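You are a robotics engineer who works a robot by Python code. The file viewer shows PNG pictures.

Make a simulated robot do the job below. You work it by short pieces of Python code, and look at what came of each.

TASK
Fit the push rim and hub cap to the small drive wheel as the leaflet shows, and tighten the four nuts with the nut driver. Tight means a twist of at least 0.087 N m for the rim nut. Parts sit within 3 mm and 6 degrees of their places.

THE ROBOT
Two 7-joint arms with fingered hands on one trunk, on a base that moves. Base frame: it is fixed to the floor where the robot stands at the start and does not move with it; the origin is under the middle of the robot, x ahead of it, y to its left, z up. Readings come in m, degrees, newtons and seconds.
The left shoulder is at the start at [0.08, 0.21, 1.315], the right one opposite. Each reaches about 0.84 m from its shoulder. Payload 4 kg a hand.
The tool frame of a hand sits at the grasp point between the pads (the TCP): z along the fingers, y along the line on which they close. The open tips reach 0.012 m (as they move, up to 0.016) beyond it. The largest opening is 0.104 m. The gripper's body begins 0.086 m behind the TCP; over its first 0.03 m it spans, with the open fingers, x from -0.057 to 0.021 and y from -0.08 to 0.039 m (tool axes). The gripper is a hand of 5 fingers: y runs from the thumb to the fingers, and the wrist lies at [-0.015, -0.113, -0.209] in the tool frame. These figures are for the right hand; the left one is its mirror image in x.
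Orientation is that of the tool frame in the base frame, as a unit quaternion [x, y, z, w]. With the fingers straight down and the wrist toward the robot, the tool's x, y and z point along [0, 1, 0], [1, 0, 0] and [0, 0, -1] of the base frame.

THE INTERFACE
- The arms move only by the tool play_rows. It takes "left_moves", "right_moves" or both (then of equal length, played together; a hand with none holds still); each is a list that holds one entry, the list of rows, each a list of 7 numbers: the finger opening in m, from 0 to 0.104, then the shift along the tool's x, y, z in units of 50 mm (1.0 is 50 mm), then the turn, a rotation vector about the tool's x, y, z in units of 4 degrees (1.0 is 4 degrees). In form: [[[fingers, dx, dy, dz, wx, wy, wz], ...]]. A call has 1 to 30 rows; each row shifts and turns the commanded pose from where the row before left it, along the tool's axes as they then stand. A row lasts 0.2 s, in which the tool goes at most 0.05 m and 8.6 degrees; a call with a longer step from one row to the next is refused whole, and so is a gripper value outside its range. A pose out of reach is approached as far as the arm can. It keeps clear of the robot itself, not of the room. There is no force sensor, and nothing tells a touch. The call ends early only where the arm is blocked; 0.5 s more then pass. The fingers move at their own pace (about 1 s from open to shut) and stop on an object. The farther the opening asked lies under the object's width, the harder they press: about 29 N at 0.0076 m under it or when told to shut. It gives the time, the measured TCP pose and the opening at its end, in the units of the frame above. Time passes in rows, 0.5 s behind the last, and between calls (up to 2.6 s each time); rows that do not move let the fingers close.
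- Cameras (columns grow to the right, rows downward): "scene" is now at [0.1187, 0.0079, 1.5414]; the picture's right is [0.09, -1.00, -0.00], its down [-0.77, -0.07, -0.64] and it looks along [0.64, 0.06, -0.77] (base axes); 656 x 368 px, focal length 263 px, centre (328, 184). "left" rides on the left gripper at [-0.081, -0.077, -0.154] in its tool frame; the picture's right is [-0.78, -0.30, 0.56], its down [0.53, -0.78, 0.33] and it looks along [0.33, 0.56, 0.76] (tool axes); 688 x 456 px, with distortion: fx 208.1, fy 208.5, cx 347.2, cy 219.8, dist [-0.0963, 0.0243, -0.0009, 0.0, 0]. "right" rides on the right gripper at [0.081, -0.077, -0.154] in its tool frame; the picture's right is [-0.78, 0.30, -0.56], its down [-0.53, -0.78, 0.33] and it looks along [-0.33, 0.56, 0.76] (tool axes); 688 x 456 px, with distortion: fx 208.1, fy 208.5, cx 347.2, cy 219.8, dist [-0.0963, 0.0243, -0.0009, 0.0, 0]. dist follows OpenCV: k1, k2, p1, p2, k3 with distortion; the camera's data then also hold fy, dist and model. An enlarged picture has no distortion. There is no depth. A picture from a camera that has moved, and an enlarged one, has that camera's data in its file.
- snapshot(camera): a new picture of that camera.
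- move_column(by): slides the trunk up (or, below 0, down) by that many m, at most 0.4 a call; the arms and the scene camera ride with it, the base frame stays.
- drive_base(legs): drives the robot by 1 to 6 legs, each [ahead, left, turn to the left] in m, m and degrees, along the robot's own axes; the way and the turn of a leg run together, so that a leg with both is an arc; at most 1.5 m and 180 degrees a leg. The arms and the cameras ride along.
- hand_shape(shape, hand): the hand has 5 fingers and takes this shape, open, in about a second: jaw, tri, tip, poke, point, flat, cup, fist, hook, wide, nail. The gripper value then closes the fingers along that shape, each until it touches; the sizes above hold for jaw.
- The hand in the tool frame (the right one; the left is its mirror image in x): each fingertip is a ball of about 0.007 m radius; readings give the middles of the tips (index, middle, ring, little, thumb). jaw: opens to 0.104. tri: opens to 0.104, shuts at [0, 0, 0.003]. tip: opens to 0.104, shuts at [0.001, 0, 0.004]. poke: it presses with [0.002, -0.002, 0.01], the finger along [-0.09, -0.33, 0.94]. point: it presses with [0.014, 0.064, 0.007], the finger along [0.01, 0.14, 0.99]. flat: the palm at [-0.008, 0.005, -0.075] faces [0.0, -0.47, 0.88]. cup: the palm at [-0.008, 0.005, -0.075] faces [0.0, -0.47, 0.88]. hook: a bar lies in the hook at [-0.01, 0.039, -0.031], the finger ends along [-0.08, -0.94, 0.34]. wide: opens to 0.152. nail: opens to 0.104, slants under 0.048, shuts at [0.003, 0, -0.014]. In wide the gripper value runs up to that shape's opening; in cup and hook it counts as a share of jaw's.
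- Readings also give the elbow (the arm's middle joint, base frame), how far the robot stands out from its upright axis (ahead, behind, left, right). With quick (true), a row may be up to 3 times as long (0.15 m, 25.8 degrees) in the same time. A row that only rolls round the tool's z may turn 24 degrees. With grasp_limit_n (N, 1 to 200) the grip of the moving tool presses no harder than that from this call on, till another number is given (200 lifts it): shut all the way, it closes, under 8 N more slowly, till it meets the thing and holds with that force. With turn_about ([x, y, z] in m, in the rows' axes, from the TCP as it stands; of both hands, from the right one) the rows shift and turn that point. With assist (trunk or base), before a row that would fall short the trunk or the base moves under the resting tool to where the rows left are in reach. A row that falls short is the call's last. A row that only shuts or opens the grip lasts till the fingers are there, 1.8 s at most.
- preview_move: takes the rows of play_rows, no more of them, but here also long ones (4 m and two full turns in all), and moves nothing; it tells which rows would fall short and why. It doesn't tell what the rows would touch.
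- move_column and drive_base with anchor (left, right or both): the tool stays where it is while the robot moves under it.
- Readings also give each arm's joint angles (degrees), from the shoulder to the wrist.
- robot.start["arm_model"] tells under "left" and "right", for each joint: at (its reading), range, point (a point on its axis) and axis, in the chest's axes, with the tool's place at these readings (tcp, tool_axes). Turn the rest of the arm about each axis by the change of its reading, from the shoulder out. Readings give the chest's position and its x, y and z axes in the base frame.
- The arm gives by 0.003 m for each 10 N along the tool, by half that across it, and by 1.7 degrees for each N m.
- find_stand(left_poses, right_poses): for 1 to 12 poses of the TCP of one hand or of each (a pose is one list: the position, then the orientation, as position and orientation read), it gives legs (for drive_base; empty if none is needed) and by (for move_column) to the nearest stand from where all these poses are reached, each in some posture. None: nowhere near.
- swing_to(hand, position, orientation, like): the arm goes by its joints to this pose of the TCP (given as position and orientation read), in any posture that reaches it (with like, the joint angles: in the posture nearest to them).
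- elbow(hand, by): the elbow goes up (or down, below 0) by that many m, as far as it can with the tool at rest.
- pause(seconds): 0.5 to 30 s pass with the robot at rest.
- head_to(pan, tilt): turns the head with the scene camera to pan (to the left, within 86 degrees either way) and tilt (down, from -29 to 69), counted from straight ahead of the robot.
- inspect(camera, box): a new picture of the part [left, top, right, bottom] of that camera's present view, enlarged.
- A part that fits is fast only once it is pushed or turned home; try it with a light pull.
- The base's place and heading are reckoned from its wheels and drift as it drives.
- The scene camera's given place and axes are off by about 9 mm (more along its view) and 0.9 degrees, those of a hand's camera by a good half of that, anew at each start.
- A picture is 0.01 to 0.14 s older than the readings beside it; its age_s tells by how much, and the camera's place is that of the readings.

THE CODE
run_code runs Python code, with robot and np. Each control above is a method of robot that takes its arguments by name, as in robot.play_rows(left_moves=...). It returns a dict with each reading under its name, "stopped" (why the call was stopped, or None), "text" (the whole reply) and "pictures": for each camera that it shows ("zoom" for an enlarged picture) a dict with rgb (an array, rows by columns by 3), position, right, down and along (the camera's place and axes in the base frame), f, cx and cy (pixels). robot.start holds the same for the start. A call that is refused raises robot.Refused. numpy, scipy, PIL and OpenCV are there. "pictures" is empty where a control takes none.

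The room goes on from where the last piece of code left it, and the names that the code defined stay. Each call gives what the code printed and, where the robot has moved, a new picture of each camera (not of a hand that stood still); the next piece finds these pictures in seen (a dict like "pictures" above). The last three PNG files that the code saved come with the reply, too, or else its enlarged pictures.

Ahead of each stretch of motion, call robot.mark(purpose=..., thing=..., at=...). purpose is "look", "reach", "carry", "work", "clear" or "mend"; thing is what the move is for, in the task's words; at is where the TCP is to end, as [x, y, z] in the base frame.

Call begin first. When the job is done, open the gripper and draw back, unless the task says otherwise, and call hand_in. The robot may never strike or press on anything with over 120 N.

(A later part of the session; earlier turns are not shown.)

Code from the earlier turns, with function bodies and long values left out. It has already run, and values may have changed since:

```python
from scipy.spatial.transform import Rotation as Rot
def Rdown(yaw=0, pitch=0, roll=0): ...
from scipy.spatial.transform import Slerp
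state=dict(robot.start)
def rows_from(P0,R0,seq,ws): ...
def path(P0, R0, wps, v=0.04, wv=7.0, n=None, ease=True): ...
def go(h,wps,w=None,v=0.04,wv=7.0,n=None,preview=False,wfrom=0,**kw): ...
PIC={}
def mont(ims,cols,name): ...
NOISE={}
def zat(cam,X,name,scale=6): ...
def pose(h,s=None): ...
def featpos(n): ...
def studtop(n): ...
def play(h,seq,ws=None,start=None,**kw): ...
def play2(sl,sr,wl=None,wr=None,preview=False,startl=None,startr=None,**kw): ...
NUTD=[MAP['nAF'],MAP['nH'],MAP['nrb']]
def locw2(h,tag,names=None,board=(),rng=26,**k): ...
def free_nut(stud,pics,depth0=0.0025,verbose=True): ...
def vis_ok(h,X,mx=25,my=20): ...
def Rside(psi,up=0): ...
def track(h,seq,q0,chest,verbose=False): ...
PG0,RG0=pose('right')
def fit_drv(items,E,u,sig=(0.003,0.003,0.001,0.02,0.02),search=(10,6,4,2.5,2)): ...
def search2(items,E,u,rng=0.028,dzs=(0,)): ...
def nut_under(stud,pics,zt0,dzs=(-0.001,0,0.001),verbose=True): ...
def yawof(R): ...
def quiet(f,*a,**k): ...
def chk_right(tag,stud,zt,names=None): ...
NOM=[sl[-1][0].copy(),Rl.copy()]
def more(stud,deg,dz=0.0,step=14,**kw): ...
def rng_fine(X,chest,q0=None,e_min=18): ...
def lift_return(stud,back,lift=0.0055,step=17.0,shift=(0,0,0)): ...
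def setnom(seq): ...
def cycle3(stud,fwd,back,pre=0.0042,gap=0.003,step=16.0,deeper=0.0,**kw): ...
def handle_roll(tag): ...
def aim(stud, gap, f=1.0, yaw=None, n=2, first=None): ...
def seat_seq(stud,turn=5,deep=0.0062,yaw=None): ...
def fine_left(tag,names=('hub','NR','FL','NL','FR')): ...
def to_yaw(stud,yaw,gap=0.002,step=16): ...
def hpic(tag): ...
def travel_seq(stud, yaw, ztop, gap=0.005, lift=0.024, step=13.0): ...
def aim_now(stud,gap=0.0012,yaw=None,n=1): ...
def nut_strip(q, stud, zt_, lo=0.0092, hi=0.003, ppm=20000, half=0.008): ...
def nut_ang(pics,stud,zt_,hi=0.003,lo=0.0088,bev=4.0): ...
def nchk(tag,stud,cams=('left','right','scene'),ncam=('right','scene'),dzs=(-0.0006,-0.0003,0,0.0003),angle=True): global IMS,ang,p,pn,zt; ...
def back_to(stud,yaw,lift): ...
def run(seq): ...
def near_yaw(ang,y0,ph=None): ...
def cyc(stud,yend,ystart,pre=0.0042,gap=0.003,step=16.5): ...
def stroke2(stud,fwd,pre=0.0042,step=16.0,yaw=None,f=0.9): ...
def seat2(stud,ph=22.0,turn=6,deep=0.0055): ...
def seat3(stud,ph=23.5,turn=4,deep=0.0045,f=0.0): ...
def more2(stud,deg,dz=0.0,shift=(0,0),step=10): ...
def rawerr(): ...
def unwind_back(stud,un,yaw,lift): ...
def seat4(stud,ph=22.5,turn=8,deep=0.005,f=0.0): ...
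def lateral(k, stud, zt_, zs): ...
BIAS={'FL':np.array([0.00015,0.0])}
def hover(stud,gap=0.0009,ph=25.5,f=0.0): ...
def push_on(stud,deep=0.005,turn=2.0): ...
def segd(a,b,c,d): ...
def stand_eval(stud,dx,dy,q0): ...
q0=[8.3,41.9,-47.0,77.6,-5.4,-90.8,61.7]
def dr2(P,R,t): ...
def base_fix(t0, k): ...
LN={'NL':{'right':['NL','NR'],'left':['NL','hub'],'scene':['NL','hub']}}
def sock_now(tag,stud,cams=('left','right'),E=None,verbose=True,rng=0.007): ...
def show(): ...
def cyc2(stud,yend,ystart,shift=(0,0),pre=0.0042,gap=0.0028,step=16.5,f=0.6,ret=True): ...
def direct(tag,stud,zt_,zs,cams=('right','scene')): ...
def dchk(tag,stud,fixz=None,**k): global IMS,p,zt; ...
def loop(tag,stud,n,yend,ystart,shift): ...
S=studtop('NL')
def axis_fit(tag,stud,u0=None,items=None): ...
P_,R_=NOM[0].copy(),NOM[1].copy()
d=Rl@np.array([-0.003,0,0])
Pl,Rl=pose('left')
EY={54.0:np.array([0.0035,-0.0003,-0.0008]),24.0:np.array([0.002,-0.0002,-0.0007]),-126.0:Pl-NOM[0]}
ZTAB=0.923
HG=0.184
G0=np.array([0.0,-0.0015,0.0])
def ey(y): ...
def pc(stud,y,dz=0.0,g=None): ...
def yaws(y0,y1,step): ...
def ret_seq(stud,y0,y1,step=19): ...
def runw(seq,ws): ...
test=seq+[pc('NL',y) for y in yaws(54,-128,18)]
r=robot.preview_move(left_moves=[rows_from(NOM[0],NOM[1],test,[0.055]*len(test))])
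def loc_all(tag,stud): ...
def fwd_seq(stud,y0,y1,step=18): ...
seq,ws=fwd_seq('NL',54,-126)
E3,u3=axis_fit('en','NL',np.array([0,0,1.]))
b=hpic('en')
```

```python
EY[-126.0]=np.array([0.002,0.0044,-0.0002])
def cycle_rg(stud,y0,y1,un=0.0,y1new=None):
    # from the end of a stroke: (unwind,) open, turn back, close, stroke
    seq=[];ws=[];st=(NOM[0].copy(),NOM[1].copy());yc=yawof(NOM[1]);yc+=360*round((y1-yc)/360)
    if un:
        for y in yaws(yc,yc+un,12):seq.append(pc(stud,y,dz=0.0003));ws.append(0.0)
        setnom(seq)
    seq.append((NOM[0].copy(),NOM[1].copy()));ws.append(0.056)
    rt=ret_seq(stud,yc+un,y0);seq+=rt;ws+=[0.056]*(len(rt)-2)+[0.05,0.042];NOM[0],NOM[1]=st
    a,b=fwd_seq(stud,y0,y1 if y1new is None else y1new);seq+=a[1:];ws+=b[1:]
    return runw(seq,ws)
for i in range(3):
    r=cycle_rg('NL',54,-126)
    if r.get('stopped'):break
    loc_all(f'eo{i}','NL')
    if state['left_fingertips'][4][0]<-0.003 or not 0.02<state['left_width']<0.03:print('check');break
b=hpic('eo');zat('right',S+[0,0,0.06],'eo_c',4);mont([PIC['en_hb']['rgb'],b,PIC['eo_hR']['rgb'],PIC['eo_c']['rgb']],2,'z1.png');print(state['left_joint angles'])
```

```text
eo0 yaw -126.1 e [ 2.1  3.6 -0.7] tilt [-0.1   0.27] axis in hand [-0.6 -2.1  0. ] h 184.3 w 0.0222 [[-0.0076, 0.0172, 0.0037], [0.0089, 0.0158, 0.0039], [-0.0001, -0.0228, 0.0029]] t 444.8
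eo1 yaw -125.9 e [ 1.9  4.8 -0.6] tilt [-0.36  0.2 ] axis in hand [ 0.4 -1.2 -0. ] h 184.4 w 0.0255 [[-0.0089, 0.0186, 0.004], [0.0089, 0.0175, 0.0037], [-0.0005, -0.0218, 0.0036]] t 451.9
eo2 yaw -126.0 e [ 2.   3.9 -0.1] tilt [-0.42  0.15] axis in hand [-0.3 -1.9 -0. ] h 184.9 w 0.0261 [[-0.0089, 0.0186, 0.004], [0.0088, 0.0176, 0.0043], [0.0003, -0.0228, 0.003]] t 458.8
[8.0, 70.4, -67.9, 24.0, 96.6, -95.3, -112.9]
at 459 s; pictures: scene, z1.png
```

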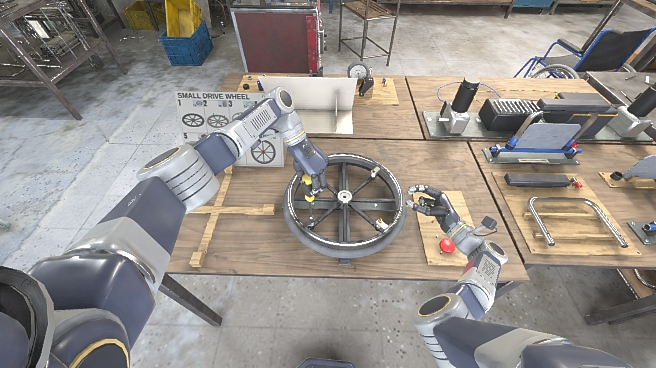

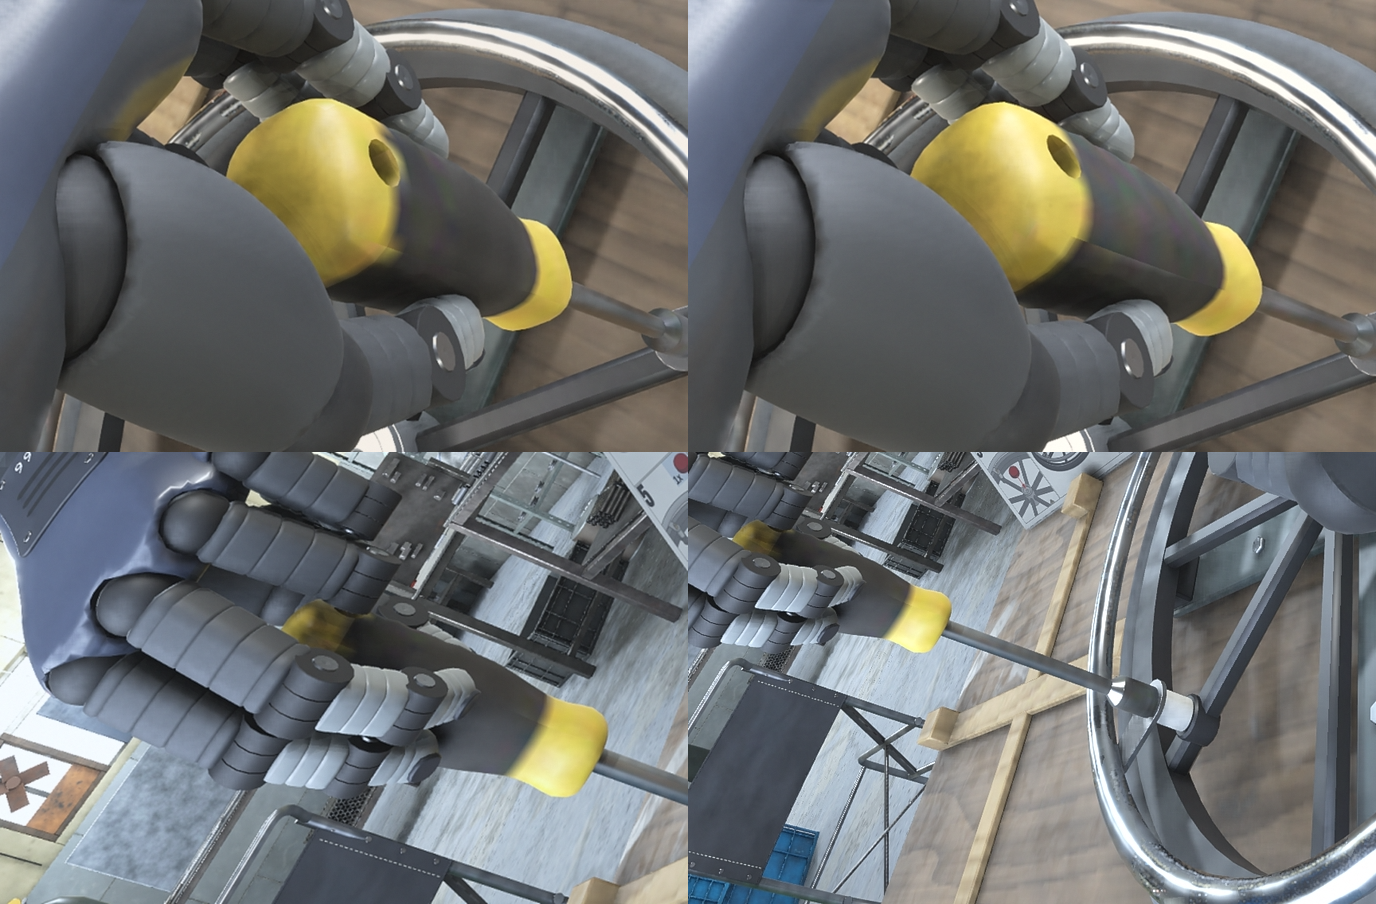

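```python
r=cycle_rg('NL',54,-126)
loc_all('ep','NL');b=hpic('ep');mont([PIC['eo_hb']['rgb'],b,PIC['eo_hR']['rgb'],PIC['ep_hR']['rgb']],2,'z1.png');print(state['left_joint angles'],rawerr())
```

```text
ep yaw -126.2 e [ 2.8  4.  -0.3] tilt [0.03 0.13] axis in hand [-0.9 -1.4  0. ] h 184.7 w 0.0247 [[-0.0089, 0.0186, 0.004], [0.0088, 0.0188, 0.0045], [-0.0001, -0.0218, 0.0026]] t 466.1
[7.9, 70.5, -68.0, 24.0, 96.4, -95.1, -113.1] -0.2
at 466 s; pictures: scene, z1.png
```

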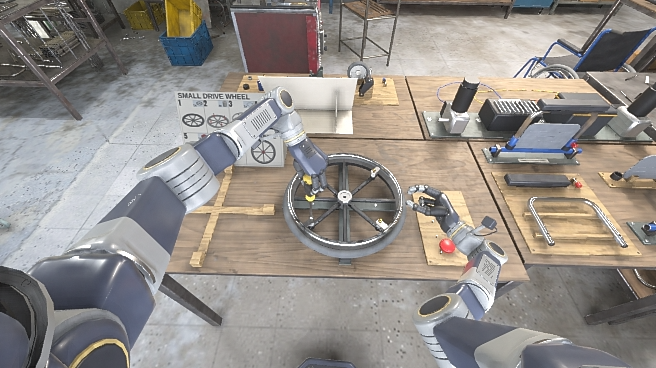

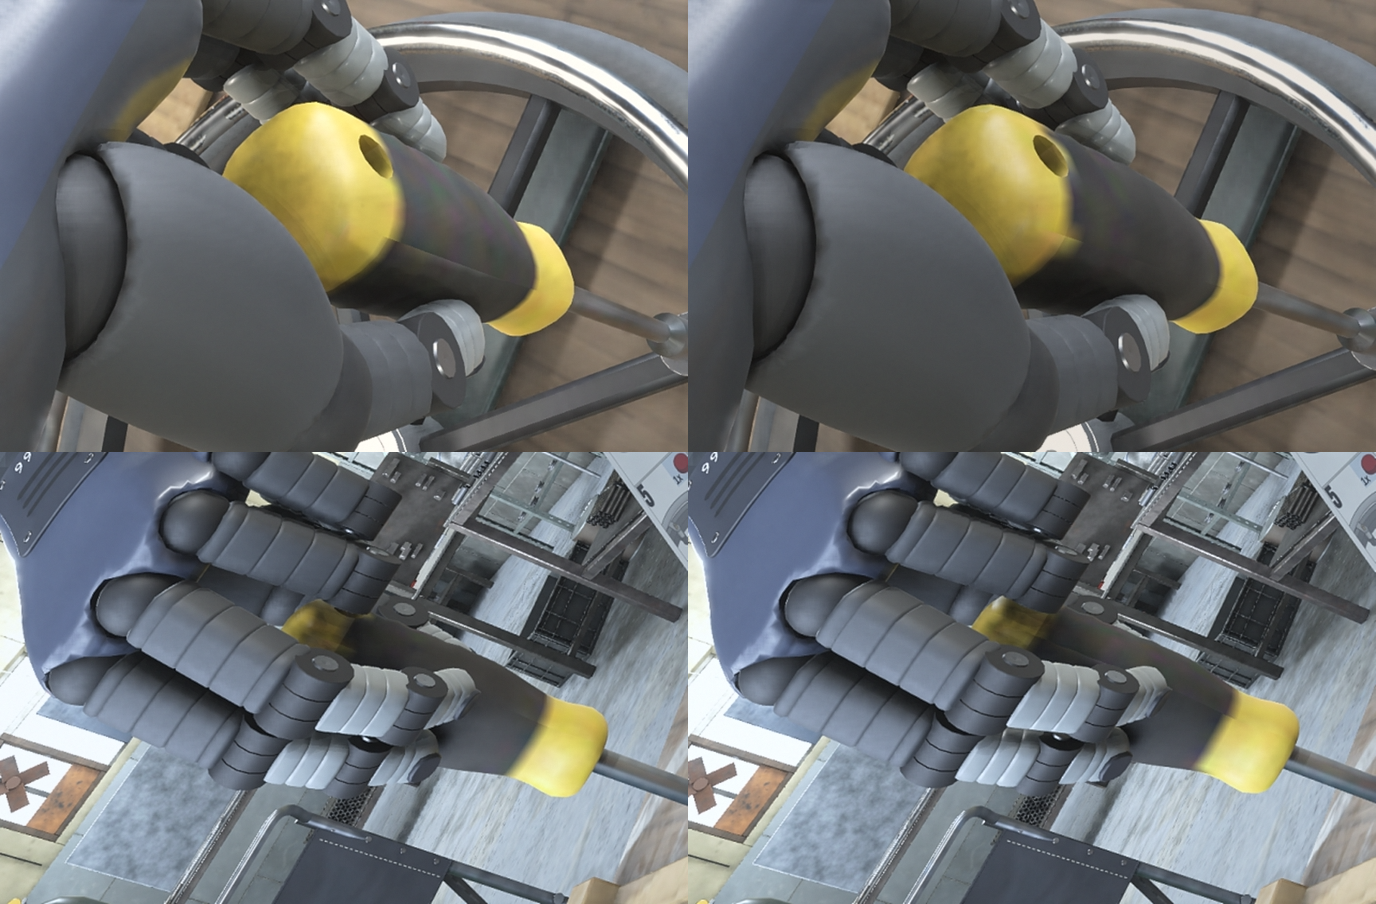

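```python
r=cycle_rg('NL',61,-126,y1new=-122)
loc_all('eq','NL');b=hpic('eq');mont([PIC['eo_hb']['rgb'],b,PIC['eo_hR']['rgb'],PIC['eq_hR']['rgb']],2,'z1.png');print(state['left_joint angles'],rawerr())
```

```text
eq yaw -121.8 e [ 2.5  5.  -1.3] tilt [-0.38 -0.13] axis in hand [-0.  -0.6 -0. ] h 183.7 w 0.0238 [[-0.0089, 0.0186, 0.004], [0.0094, 0.0156, 0.0032], [-0.0039, -0.022, 0.0028]] t 473.2
[10.5, 70.0, -70.4, 27.6, 99.4, -92.4, -108.4] 0.263
at 473 s; pictures: scene, left, z1.png
```

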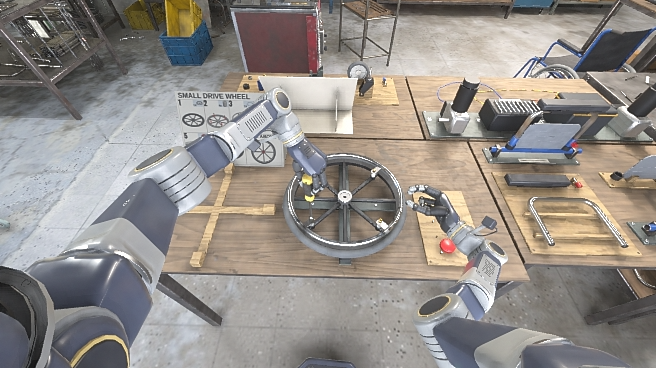

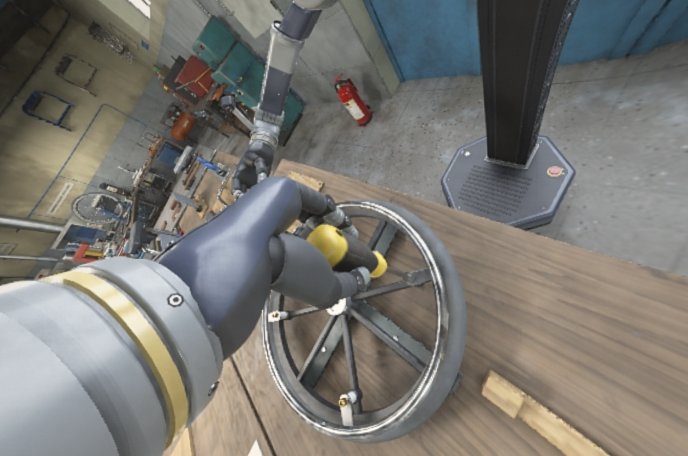

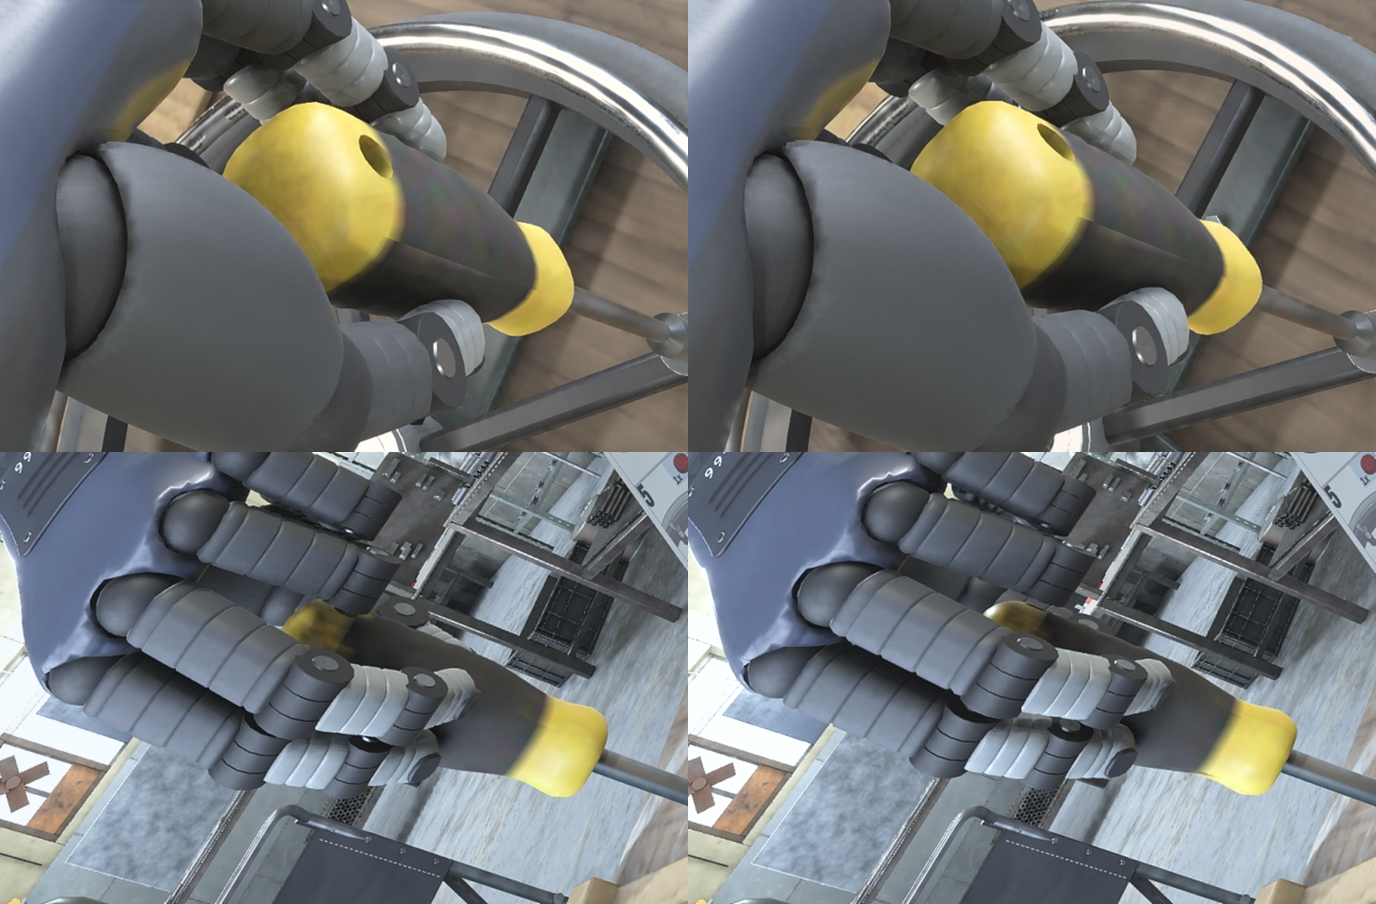

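```python
r=cycle_rg('NL',-14,-122,un=11,y1new=-124)
loc_all('er','NL');b=hpic('er');mont([PIC['eq_hb']['rgb'],b,PIC['eq_hR']['rgb'],PIC['er_hR']['rgb']],2,'z1.png');print(state['left_joint angles'],rawerr())
```

```text
er yaw -123.4 e [ 1.2  4.7 -1.2] tilt [-0.54  0.08] axis in hand [ 0.8 -1.7 -0. ] h 183.8 w 0.0197 [[-0.0104, 0.0157, 0.0051], [0.0095, 0.0154, 0.0029], [-0.0081, -0.0201, 0.0035]] t 479.2
[9.2, 70.7, -72.0, 25.2, 100.9, -93.1, -110.6] 0.55
at 479 s; pictures: scene, left, z1.png
```

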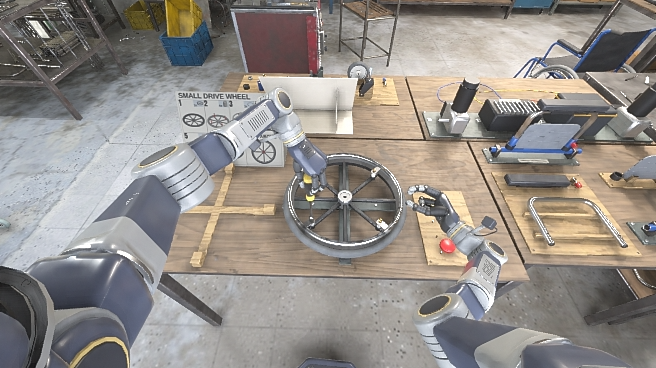

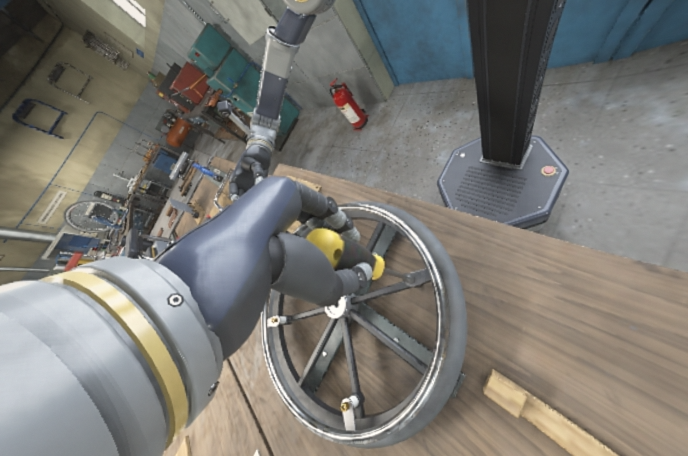

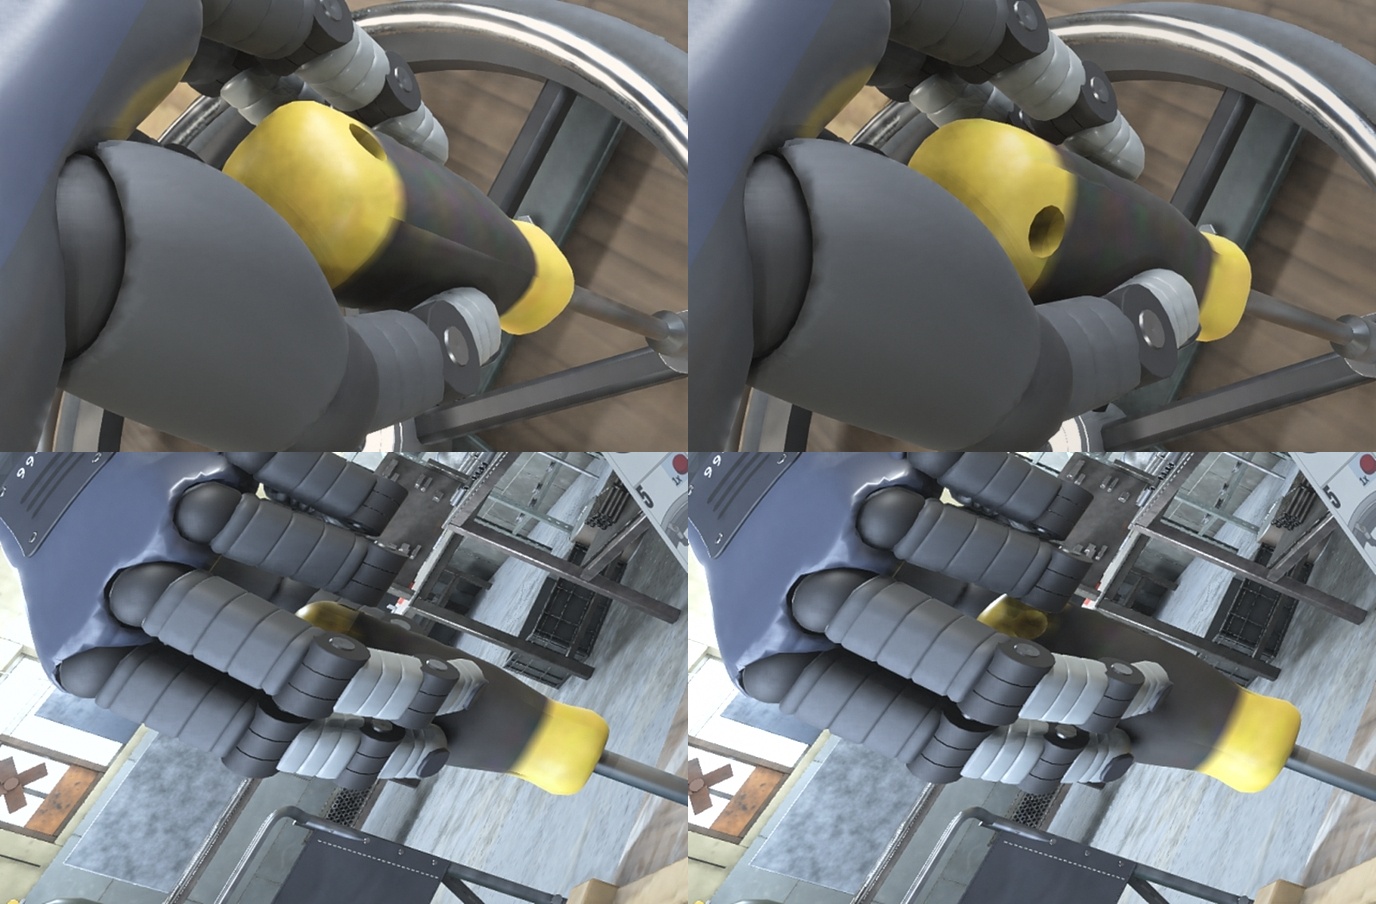

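```python
print(PG0,yawof(RG0),state['right_joint angles'],state['chest position'],pose('right')[0])
CH0=np.array([0.2789,0.1175,1.4642]);SN=studtop('NR')
def chk_right(dx,dy,psi,cz):
    ch=CH0+[dx,dy,0];out=[]
    Pg=np.r_[SN[:2],1.073];Rg=Rside(psi);Pw=Pg-0.10*Rg[:,2]
    q=np.array(state['right_joint angles'],float)
    Q,bad,dq,mar=track('right',path(pose('right')[0]+[dx+0.207,dy,0],pose('right')[1],[(Pw,Rg),(Pg,Rg),(Pg+[0,0,0.04],Rg)],0.02,4),q,ch);out.append((bad,int(mar.min())))
    ch2=ch.copy();ch2[2]=cz
    wp=[(np.array([0.70,-0.22,1.12]),Slerp([0,1],Rot.from_matrix([Rg,RG0]))(0.4).as_matrix()),(PG0+[0,0,0.06+1.4642-cz],RG0)]
    Q2,bad,dq,mar=track('right',path(Pg+[0,0,0.04],Rg,wp,0.02,4),Q[-1],ch);out.append((bad,int(dq.max()),mar.round(0).tolist()))
    Q3,bad,dq,mar=track('right',path(PG0+[0,0,0.06],RG0,[(PG0,RG0)],0.02,4),Q2[-1],ch2);out.append((bad,Q3[-1].round(0).tolist()))
    return out
for dx,dy in ((0,0),(-0.1,-0.1),(-0.07,-0.07),(-0.05,-0.1)):
    print(dx,dy,stand_eval('NR',dx,dy,q0))
    for psi in (70,85):print('   ',psi,chk_right(dx,dy,psi,1.30))
```

```text
[ 0.7637 -0.4211  0.8642] -88.69152023529371 [-1.3, 27.0, 57.6, 43.1, 70.0, -79.6, -29.7] [0.0735, 0.1165, 1.4654] [ 0.6443 -0.0781  1.0769]
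0 0 (-196, 16, {16: -35, 0: -36, -16: -25, -32: -5, -48: 22, -64: 50, -80: 58})
    70 [(0, 32), (4, 11, [1.0, 2.0, 44.0, 40.0, 41.0, 30.0, 74.0]), (5, [-106.0, -57.0, 90.0, 63.0, 22.0, -78.0, 99.0])]
    85 [(0, 11), (0, 10, [82.0, 47.0, 67.0, 46.0, 55.0, 23.0, 127.0]), (0, [5.0, 39.0, 46.0, 60.0, -55.0, -64.0, 52.0])]
-0.1 -0.1 (-184, 40, {40: -17, 24: -12, 8: -1, -8: 15, -24: 40, -40: 67, -56: 72})
    70 [(0, 23), (0, 30, [38.0, 39.0, 71.0, 45.0, 29.0, 42.0, 107.0]), (0, [-2.0, 51.0, 47.0, 39.0, -71.0, -67.0, 73.0])]
    85 [(0, 32), (0, 6, [61.0, 59.0, 80.0, 47.0, 57.0, 38.0, 106.0]), (0, [-0.0, 50.0, 40.0, 39.0, -65.0, -69.0, 74.0])]
-0.07 -0.07 (-192, 32, {32: -23, 16: -16, 0: -8, -16: 9, -32: 36, -48: 62, -64: 66})
    70 [(0, 27), (9, 26, [1.0, 1.0, 41.0, 42.0, 32.0, 24.0, 64.0]), (5, [-106.0, -58.0, 90.0, 62.0, 25.0, -85.0, 109.0])]
    85 [(0, 29), (0, 7, [68.0, 53.0, 74.0, 47.0, 54.0, 34.0, 113.0]), (0, [-0.0, 46.0, 43.0, 48.0, -63.0, -68.0, 67.0])]
-0.05 -0.1 (-192, 28, {28: -26, 12: -21, -4: -8, -20: 14, -36: 43, -52: 59, -68: 60})
    70 [(0, 22), (19, 71, [1.0, 1.0, 22.0, 34.0, 1.0, 8.0, 57.0]), (5, [-106.0, -37.0, 116.0, 73.0, 163.0, 97.0, -85.0])]
    85 [(0, 31), (0, 10, [57.0, 46.0, 65.0, 41.0, 48.0, 34.0, 114.0]), (0, [-9.0, 42.0, 50.0, 57.0, -64.0, -69.0, 65.0])]
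at 479 s; pictures: none, as the robot has not moved
```

```python
st=(NOM[0].copy(),NOM[1].copy());seq=[pc('NL',y,dz=0.0006) for y in yaws(-124,-102,12)];seq.append(seq[-1])
P_,R_=seq[-1];seq+=[(P_+[0,0,0.006],R_),(P_+[0,0,0.018],R_),(P_+[0,0,0.034],R_)]
ys=yaws(-102,0,12.5);fr=(ys+102)/102;B=pc('NR',0,dz=0.044)[0];A=P_+[0,0,0.044]
seq+=[(A+(B-A)*s+[0,0,0.004*np.sin(np.pi*s)],Rdown(y)) for s,y in zip(fr,ys)]
RW=Rside(85);PW=np.r_[SN[:2],1.073]-0.088*RW[:,2]+0.004*RW[:,1]
PR,RR=pose('right');sr=path(PR,RR,[(PW,RW)],n=6);sr=[(PR,RR)]*5+sr;sr+=[sr[-1]]*(len(seq)-len(sr))
play2(seq,sr,[0.0]*len(seq),None,preview=True,startl=st)
robot.mark(purpose='carry',thing='nut driver to the near right rim nut',at=[0.645,-0.014,1.15])
r=play2(seq,sr,[0.0]*len(seq),None,startl=st,quick=True);setnom(seq)
print(state['left_fingertips'],state['left_width'])
```

```text
every row is in reach
left fingertips at the last pose, as now bent (base frame): [[0.665, -0.026, 1.144], [0.664, -0.006, 1.146], [0.644, 0.008, 1.214], [0.644, 0.02, 1.22], [0.629, -0.024, 1.146]]
right fingertips at the last pose, as now bent (base frame): [[0.665, -0.104, 1.082], [0.665, -0.104, 1.064], [0.631, -0.161, 1.048], [0.63, -0.167, 1.037], [0.62, -0.101, 1.073]]
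left [ 0.6484 -0.0167  1.1511] err [ 3.7 -1.1 -0.5] [ 0.31 -0.05 -0.22] w 0.0163
right [ 0.6416 -0.1056  1.073 ] err [ 0.1 -3.7 -0. ] [-0.1  -0.03  0.12] w 0.0309
t 483.6 rows 17
[[-0.0091, 0.0079, 0.0029], [0.0081, 0.0189, 0.005], [0.025, -0.0033, -0.066], [0.0369, -0.005, -0.0708], [-0.0009, -0.0203, 0.0027]] 0.0163
at 484 s; pictures: scene, right, left
```

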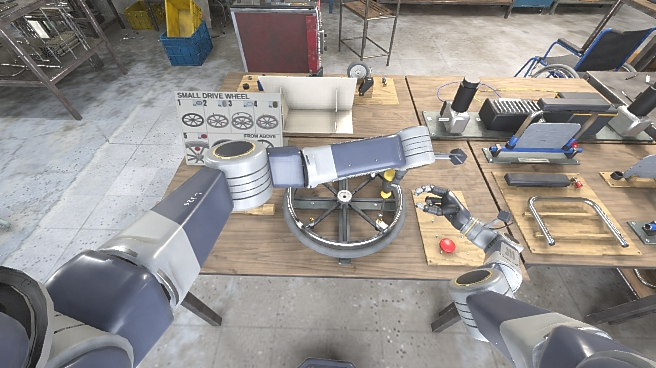

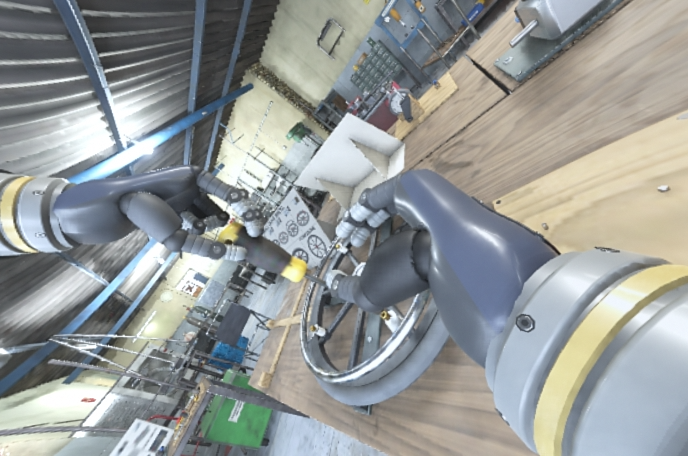

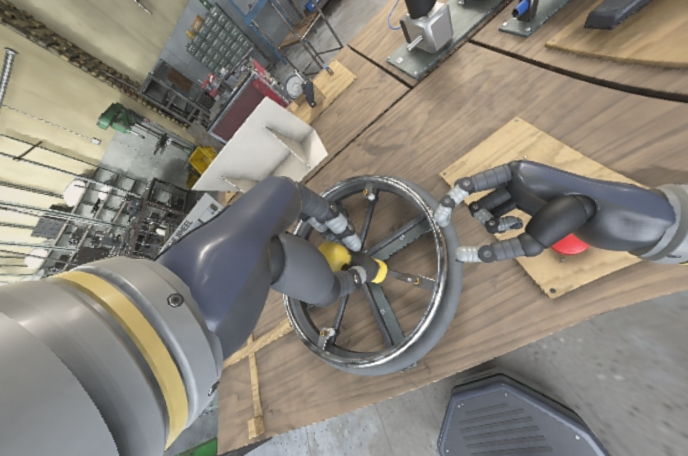

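```python
Pl,Rl=pose('left');p=Pl+Rl@np.array([0,0,0.186]);b=hpic('es');zat('scene',p+[0,0,0.1],'es_hS',5);zat('left',p,'es_l',4)
mont([b,PIC['es_hR']['rgb'],PIC['es_hS']['rgb'],PIC['es_l']['rgb']],2,'z1.png')
```

```text
at 484 s; pictures: z1.png
```

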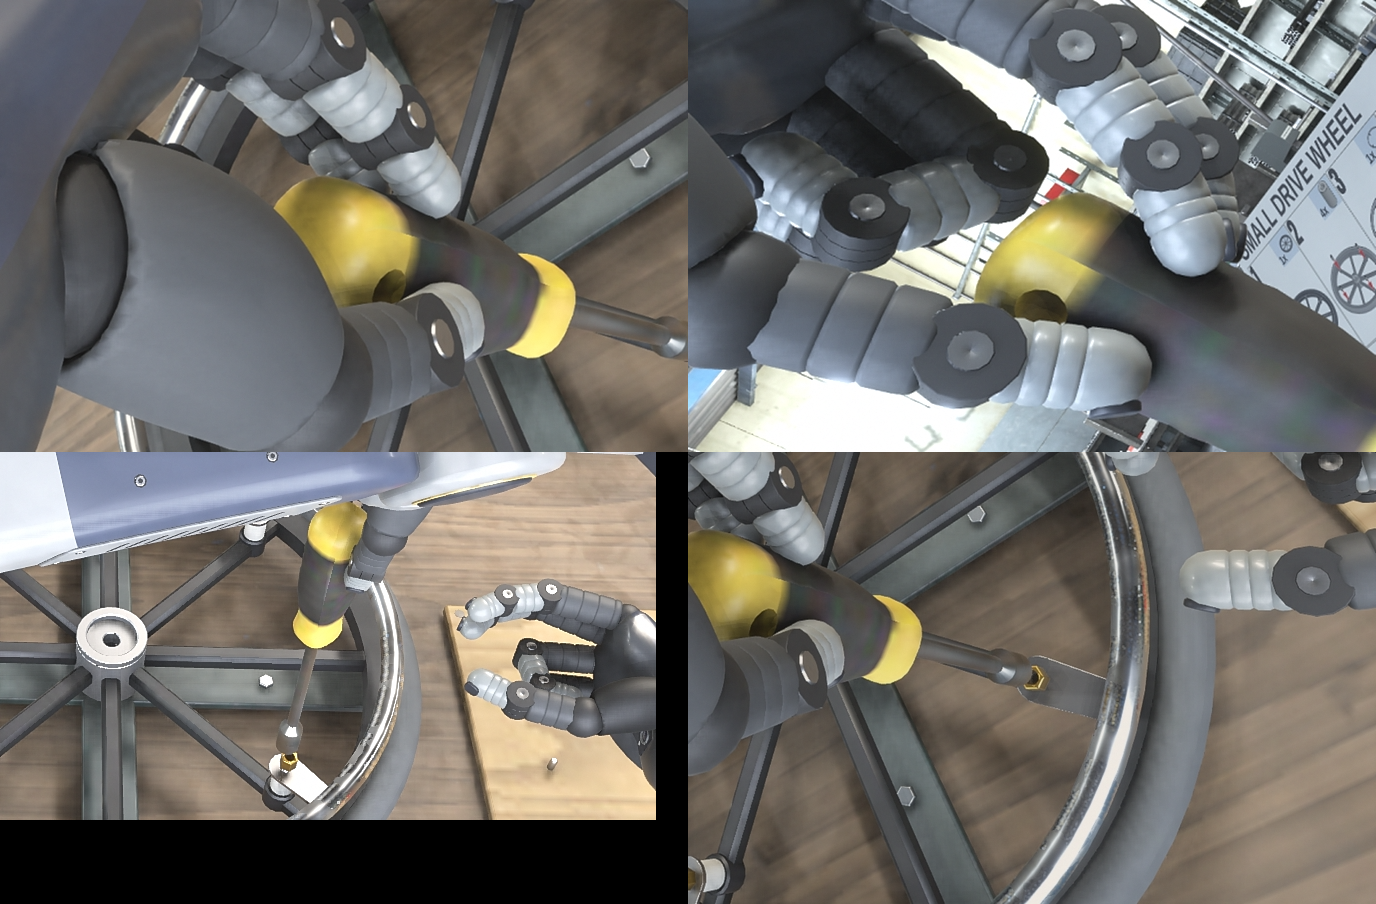

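```python
LN['NR']={'right':['NR','NL'],'left':['NR','hub'],'scene':['NR','hub']};BIAS['NR']=np.array([0.0001,0.0])
ims=locw2('right','es',['NR','NL'],rng=26,sp=0.002,sr=0.12)+locw2('scene','es',['NR','hub','NL'])+locw2('left','es',['NR','hub','NL'],rng=30,sp=0.002,sr=0.2);mont(ims,4,'z1.png')
S=studtop('NR');pNR,im2=free_nut('NR',['esr_NR','ess_NR']);a_,per,o=nut_ang(['esr_NR','ess_NR'],'NR',pNR[2]);print('NR',a_,per)
pl_,im3=nut_under('NL',['esr_NL'],studtop('NL')[2]+NUTD[1]-0.0075);a2,per2,o2=nut_ang(['esr_NL','ess_NL'],'NL',pl_[2]);print('NL',a2,per2)
mont([PIC['esr_NR']['rgb'],PIC['esr_NL']['rgb']]+im2+o+o2,2,'z2.png')
```

```text
edgefit n 187 / 300 mad px 0.35
stop ('right', 483.6) corr mm [0.56 0.9  0.37] deg [-0.082 -0.023  0.022] sd [0.59 0.33 0.83] [('esr_NR', [1.0, 1.0], 8.4), ('esr_NL', [0.0, 1.0], 11.1)]
edgefit n 271 / 386 mad px 0.29
stop ('scene', 483.6) corr mm [-0.02 -0.2   0.5 ] deg [-0.034  0.001  0.038] sd [0.58 0.6  0.63] [('ess_NR', [-1.0, 1.0], 11.9), ('ess_hub', [-1.0, 1.0], 13.4), ('ess_NL', [-1.0, 0.0], 8.5)]
edgefit n 174 / 386 mad px 0.42
stop ('left', 483.6) corr mm [-1.03  1.39 -2.43] deg [-0.205  0.058  0.153] sd [0.99 0.79 0.93] [('esl_NR', [-4.0, -6.0], 5.4), ('esl_hub', [-25.0, -27.0], 3.0), ('esl_NL', [-7.0, -5.0], 11.7)]
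NR depth mm 2.43 ang 7.1 off [-0.2   0.09] tilt [ 0. -0.] score 24.3
NR 6.0 [14.0, 5.5]
NL depth mm 9.54 ang 24.9 score 11.0
NL 50.5 [51.0, 41.0]
at 484 s; pictures: z1.png, z2.png
```

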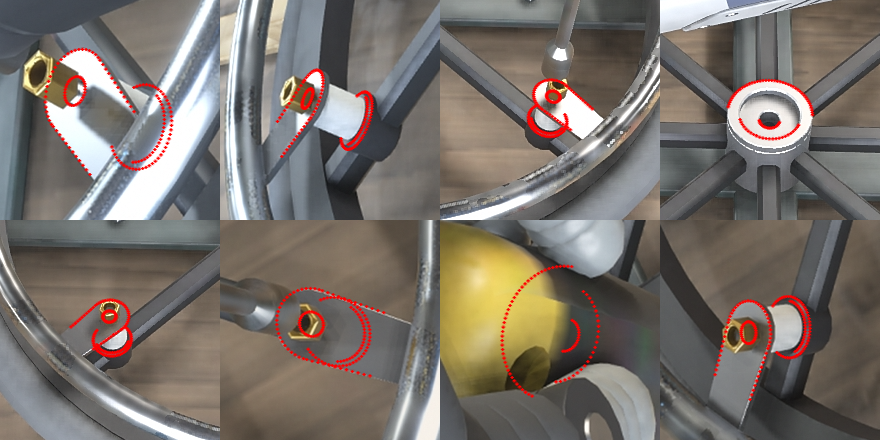

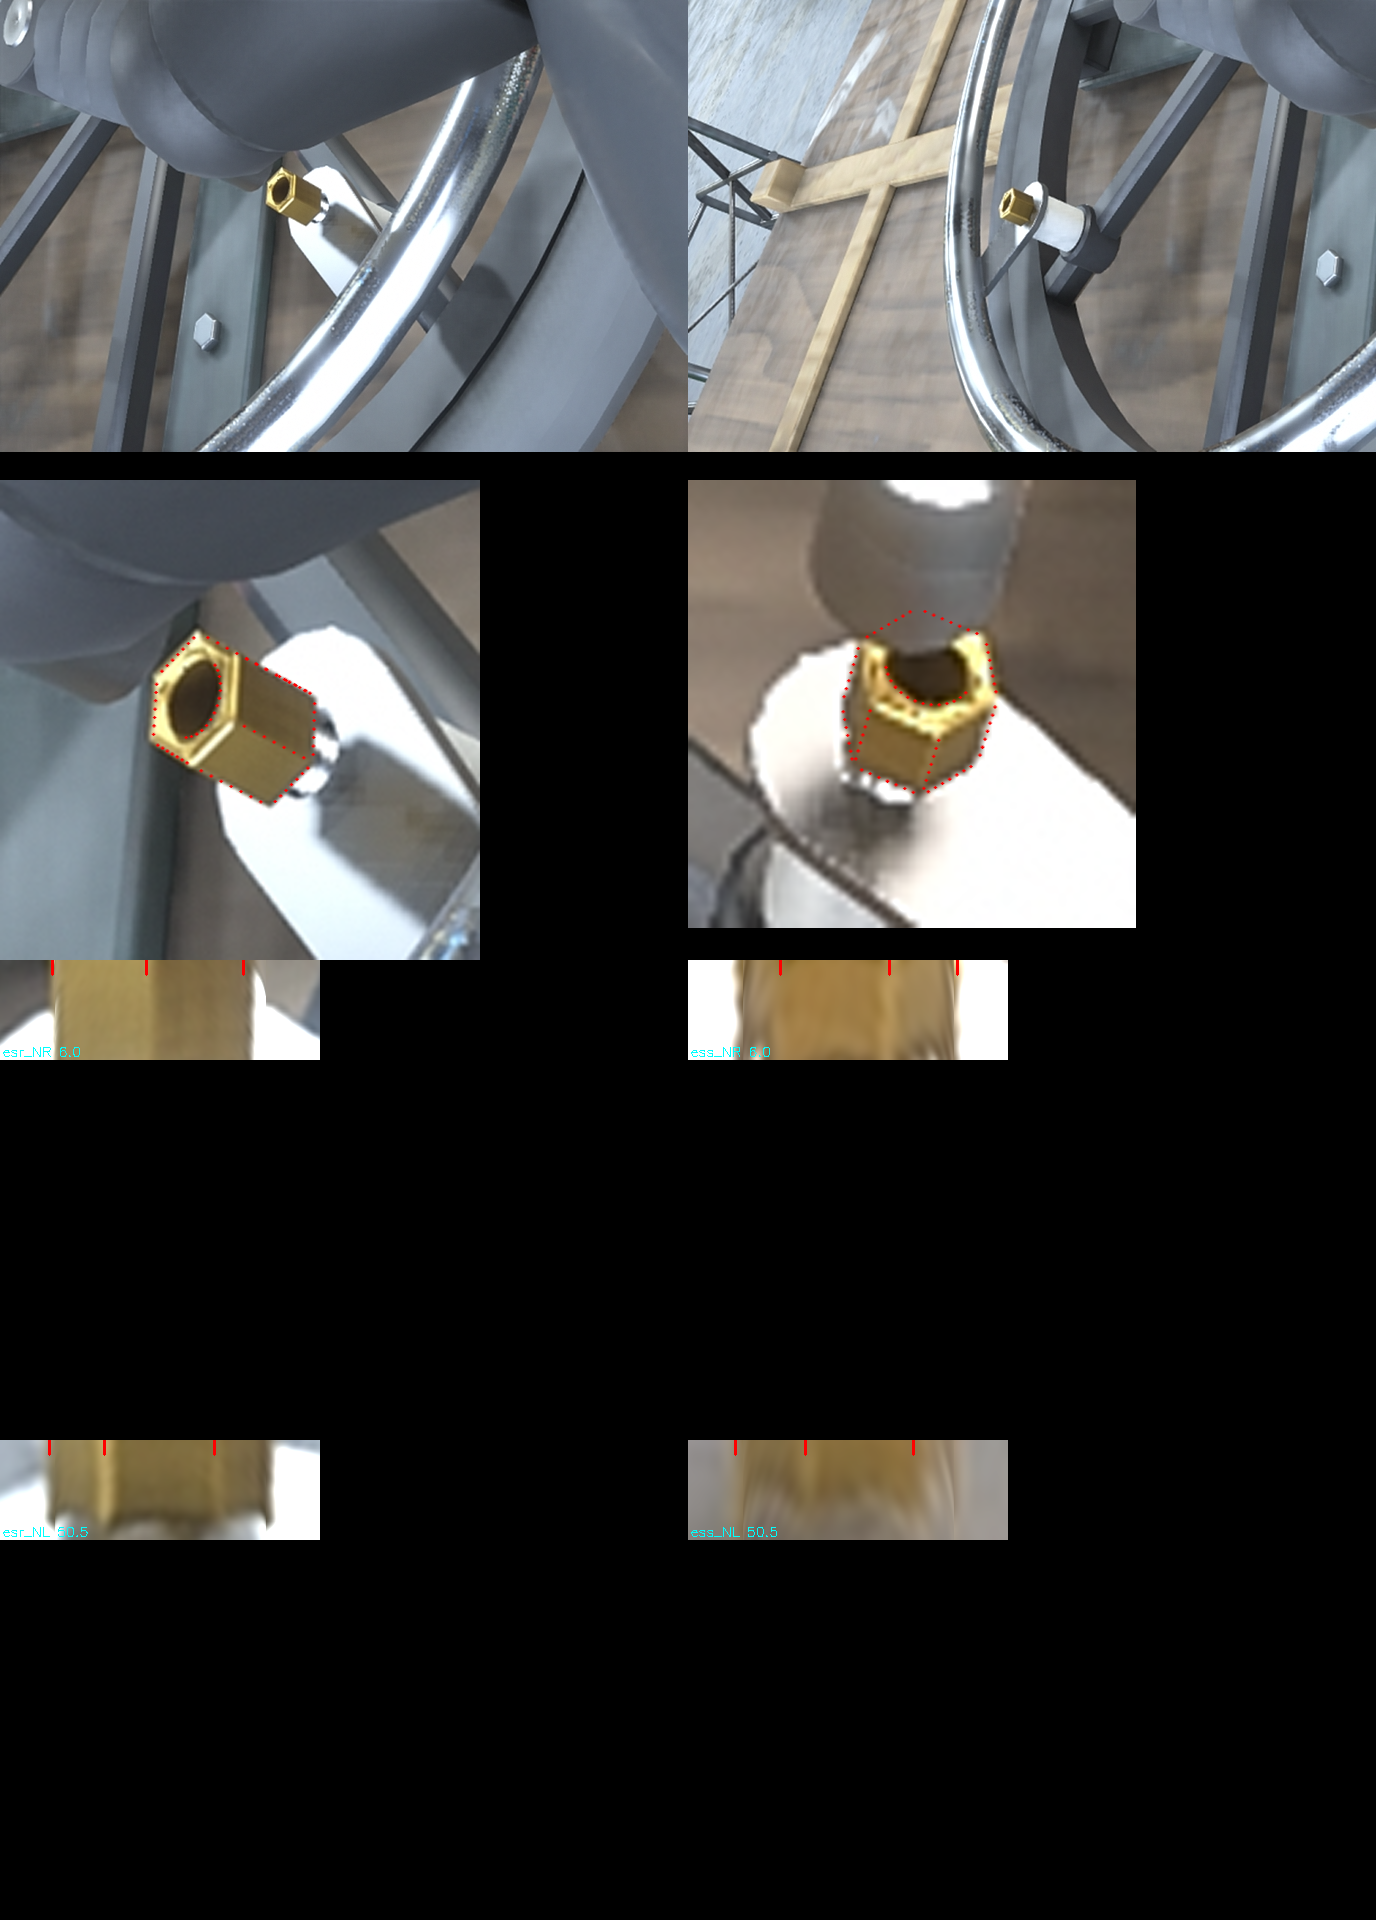

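```python
quiet(locw2,'left','es',['NR','NL','FR'],rng=30,sp=0.002,sr=0.2);LN['NR']['left']=['NR','NL','FR']
Pl,Rl=pose('left');print(Pl,NOISE[('left',state['t'])])
E=np.r_[S[:2],0.953];u=np.array([0,0.02,1.]);its=[]
for i,(c,s,z,pa) in enumerate((('scene',0.03,6,'shHbc'),('left',0.02,6,'shc'),('right',0.17,4,'tH'),('left',0.16,3.5,'t'))):zat(c,E+s*u,f'es_d{i}',z);its.append((f'es_d{i}',pa))
Es,us=search2(its[:3],E,u,0.012)
E3,u3,o=fit_drv(its,Es,us,sig=(0.002,0.002,0.003,0.015,0.015),search=(8,6,4,2.5,2));mont(o,2,'z2.png')
print(((E3-S)*1000).round(1),np.degrees(u3[:2]).round(2),'DL',(Rl.T@(E3-Pl)*1000).round(1),'at tips',(Rl.T@(E3+u3*(Pl[2]-E3[2])-Pl)*1000).round(1))
```

```text
[ 0.6465 -0.0158  1.1494] [-0.0018  0.0015 -0.0013 -0.005   0.0001  0.0016]
search [(11.4, [0.6473, -0.0119, 0.953]), (10.4, [0.6473, -0.0139, 0.953]), (10.1, [0.6493, -0.0099, 0.953])]
search [(11.7, [0.6483, -0.0109, 0.951]), (11.4, [0.6473, -0.0119, 0.953]), (11.0, [0.6493, -0.0099, 0.951])]
edgefit n 175 / 212 mad px 0.49
E [ 0.6488 -0.0107  0.9464] u [-0.0179  0.0242  0.9995] sd [0.17 0.18 0.48] [0.0016 0.0029] dr [0.  0.  0.4 0.6]
[ 3.6  3.2 16.1] [-1.03  1.39] DL [  5.    2.2 203. ] at tips [10.  -1.3  0.1]
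at 484 s; pictures: z2.png
```

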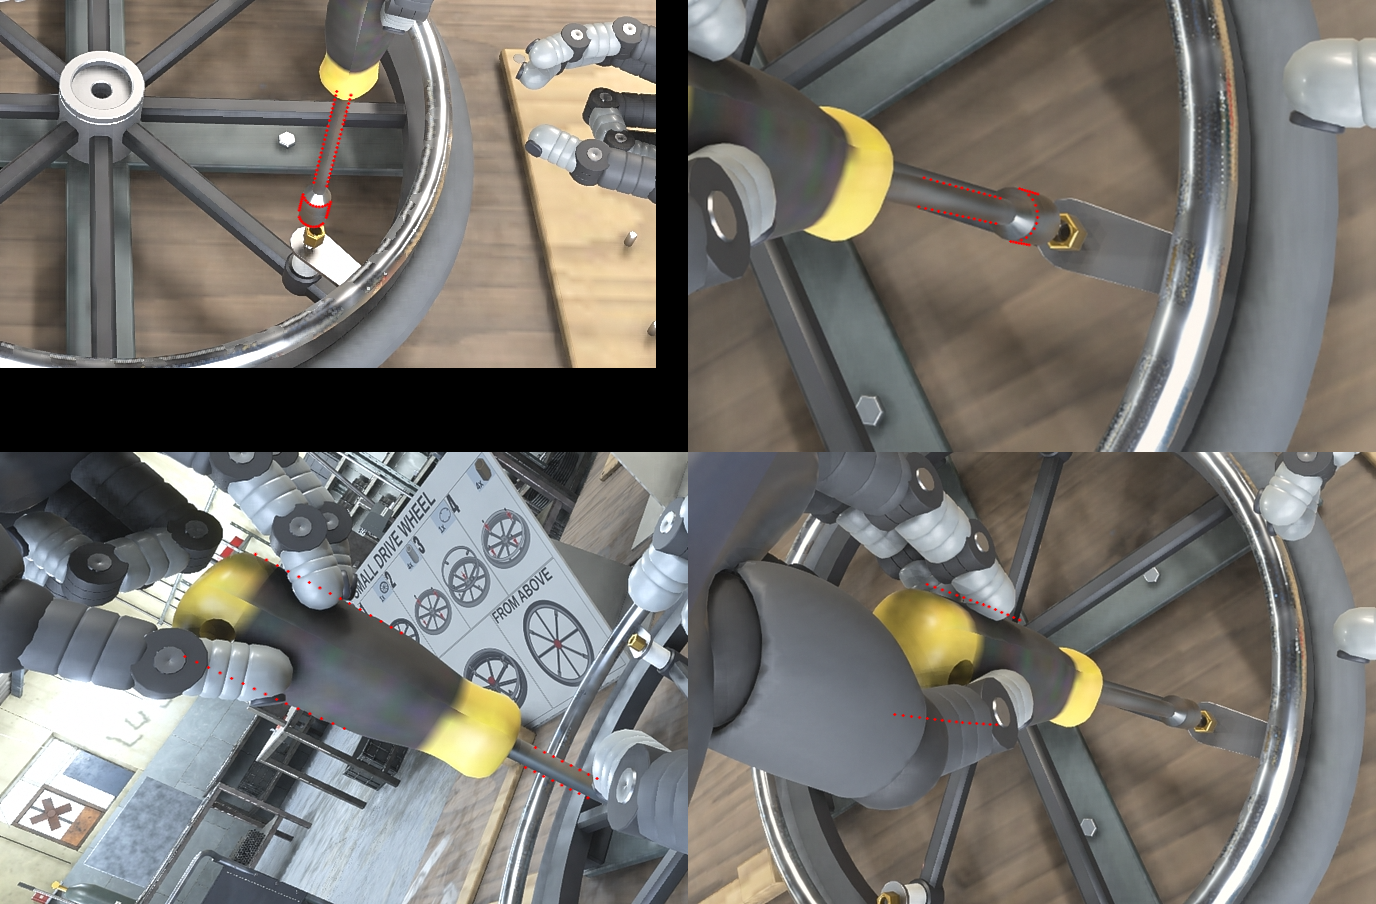

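```python
X=E3+0.095*u3;RW=Rside(85);Pg=X-0.001*RW[:,2]
robot.mark(purpose='mend',thing='nut driver: steady its shaft for a new grip',at=[float(v) for v in Pg])
go('right',[(Pg-0.04*RW[:,2]+[0,0,0.003],RW),(Pg,RW)],w=0.034,v=0.03)
ims=locw2('scene','et',['NR','hub','NL']);ims+=locw2('right','et',['NL'],rng=26,sp=0.0015,sr=0.1)
its=[]
for i,(c,s,z,pa) in enumerate((('scene',0.04,6,'shbc'),('left',0.02,6,'shc'),('right',0.15,3,'tH'))):zat(c,E3+s*u3,f'et_d{i}',z);its.append((f'et_d{i}',pa))
E4,u4,o=fit_drv(its,E3,u3,sig=(0.002,0.002,0.002,0.01,0.01),search=(8,6,4,2.5,2));zat('left',X,'et_l',3);mont(o+[PIC['et_l']['rgb']],2,'z2.png')
PR,RR=pose('right');print('shaft in right',(RR.T@(E4+u4*(PR[2]-E4[2])-PR)*1000).round(1),state['left_fingertips'],state['left_width'])
```

```text
right at [ 0.6481 -0.0094  1.0415] err mm [ 1.0184 -0.0084  0.2277] deg [0.38 0.02 0.02] w 0.0345 rows 5 t 485.0
edgefit n 266 / 386 mad px 0.28
stop ('scene', 485.0) corr mm [-0.09 -0.18  0.5 ] deg [-0.031  0.001  0.03 ] sd [0.58 0.6  0.63] [('ets_NR', [-1.0, 1.0], 11.6), ('ets_hub', [-1.0, 1.0], 13.4), ('ets_NL', [-1.0, 0.0], 8.5)]
edgefit n 102 / 150 mad px 0.33
stop ('right', 485.0) corr mm [ 0.25 -0.24  0.38] deg [-0.008 -0.008 -0.012] sd [0.7  1.08 0.82] [('etr_NL', [0.0, 2.0], 11.5)]
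edgefit n 79 / 166 mad px 0.75
E [ 0.6479 -0.0124  0.9453] u [-0.0215  0.0254  0.9994] sd [0.31 0.32 0.87] [0.0037 0.0058] dr [ 0.   0.  -0.1]
shaft in right [-0.1 -2.5 -0.5] [[-0.0077, 0.0083, 0.004], [0.0081, 0.0189, 0.005], [0.025, -0.0033, -0.066], [0.0369, -0.005, -0.0708], [-0.0009, -0.0203, 0.0027]] 0.0159
at 485 s; pictures: scene, right, z2.png
```

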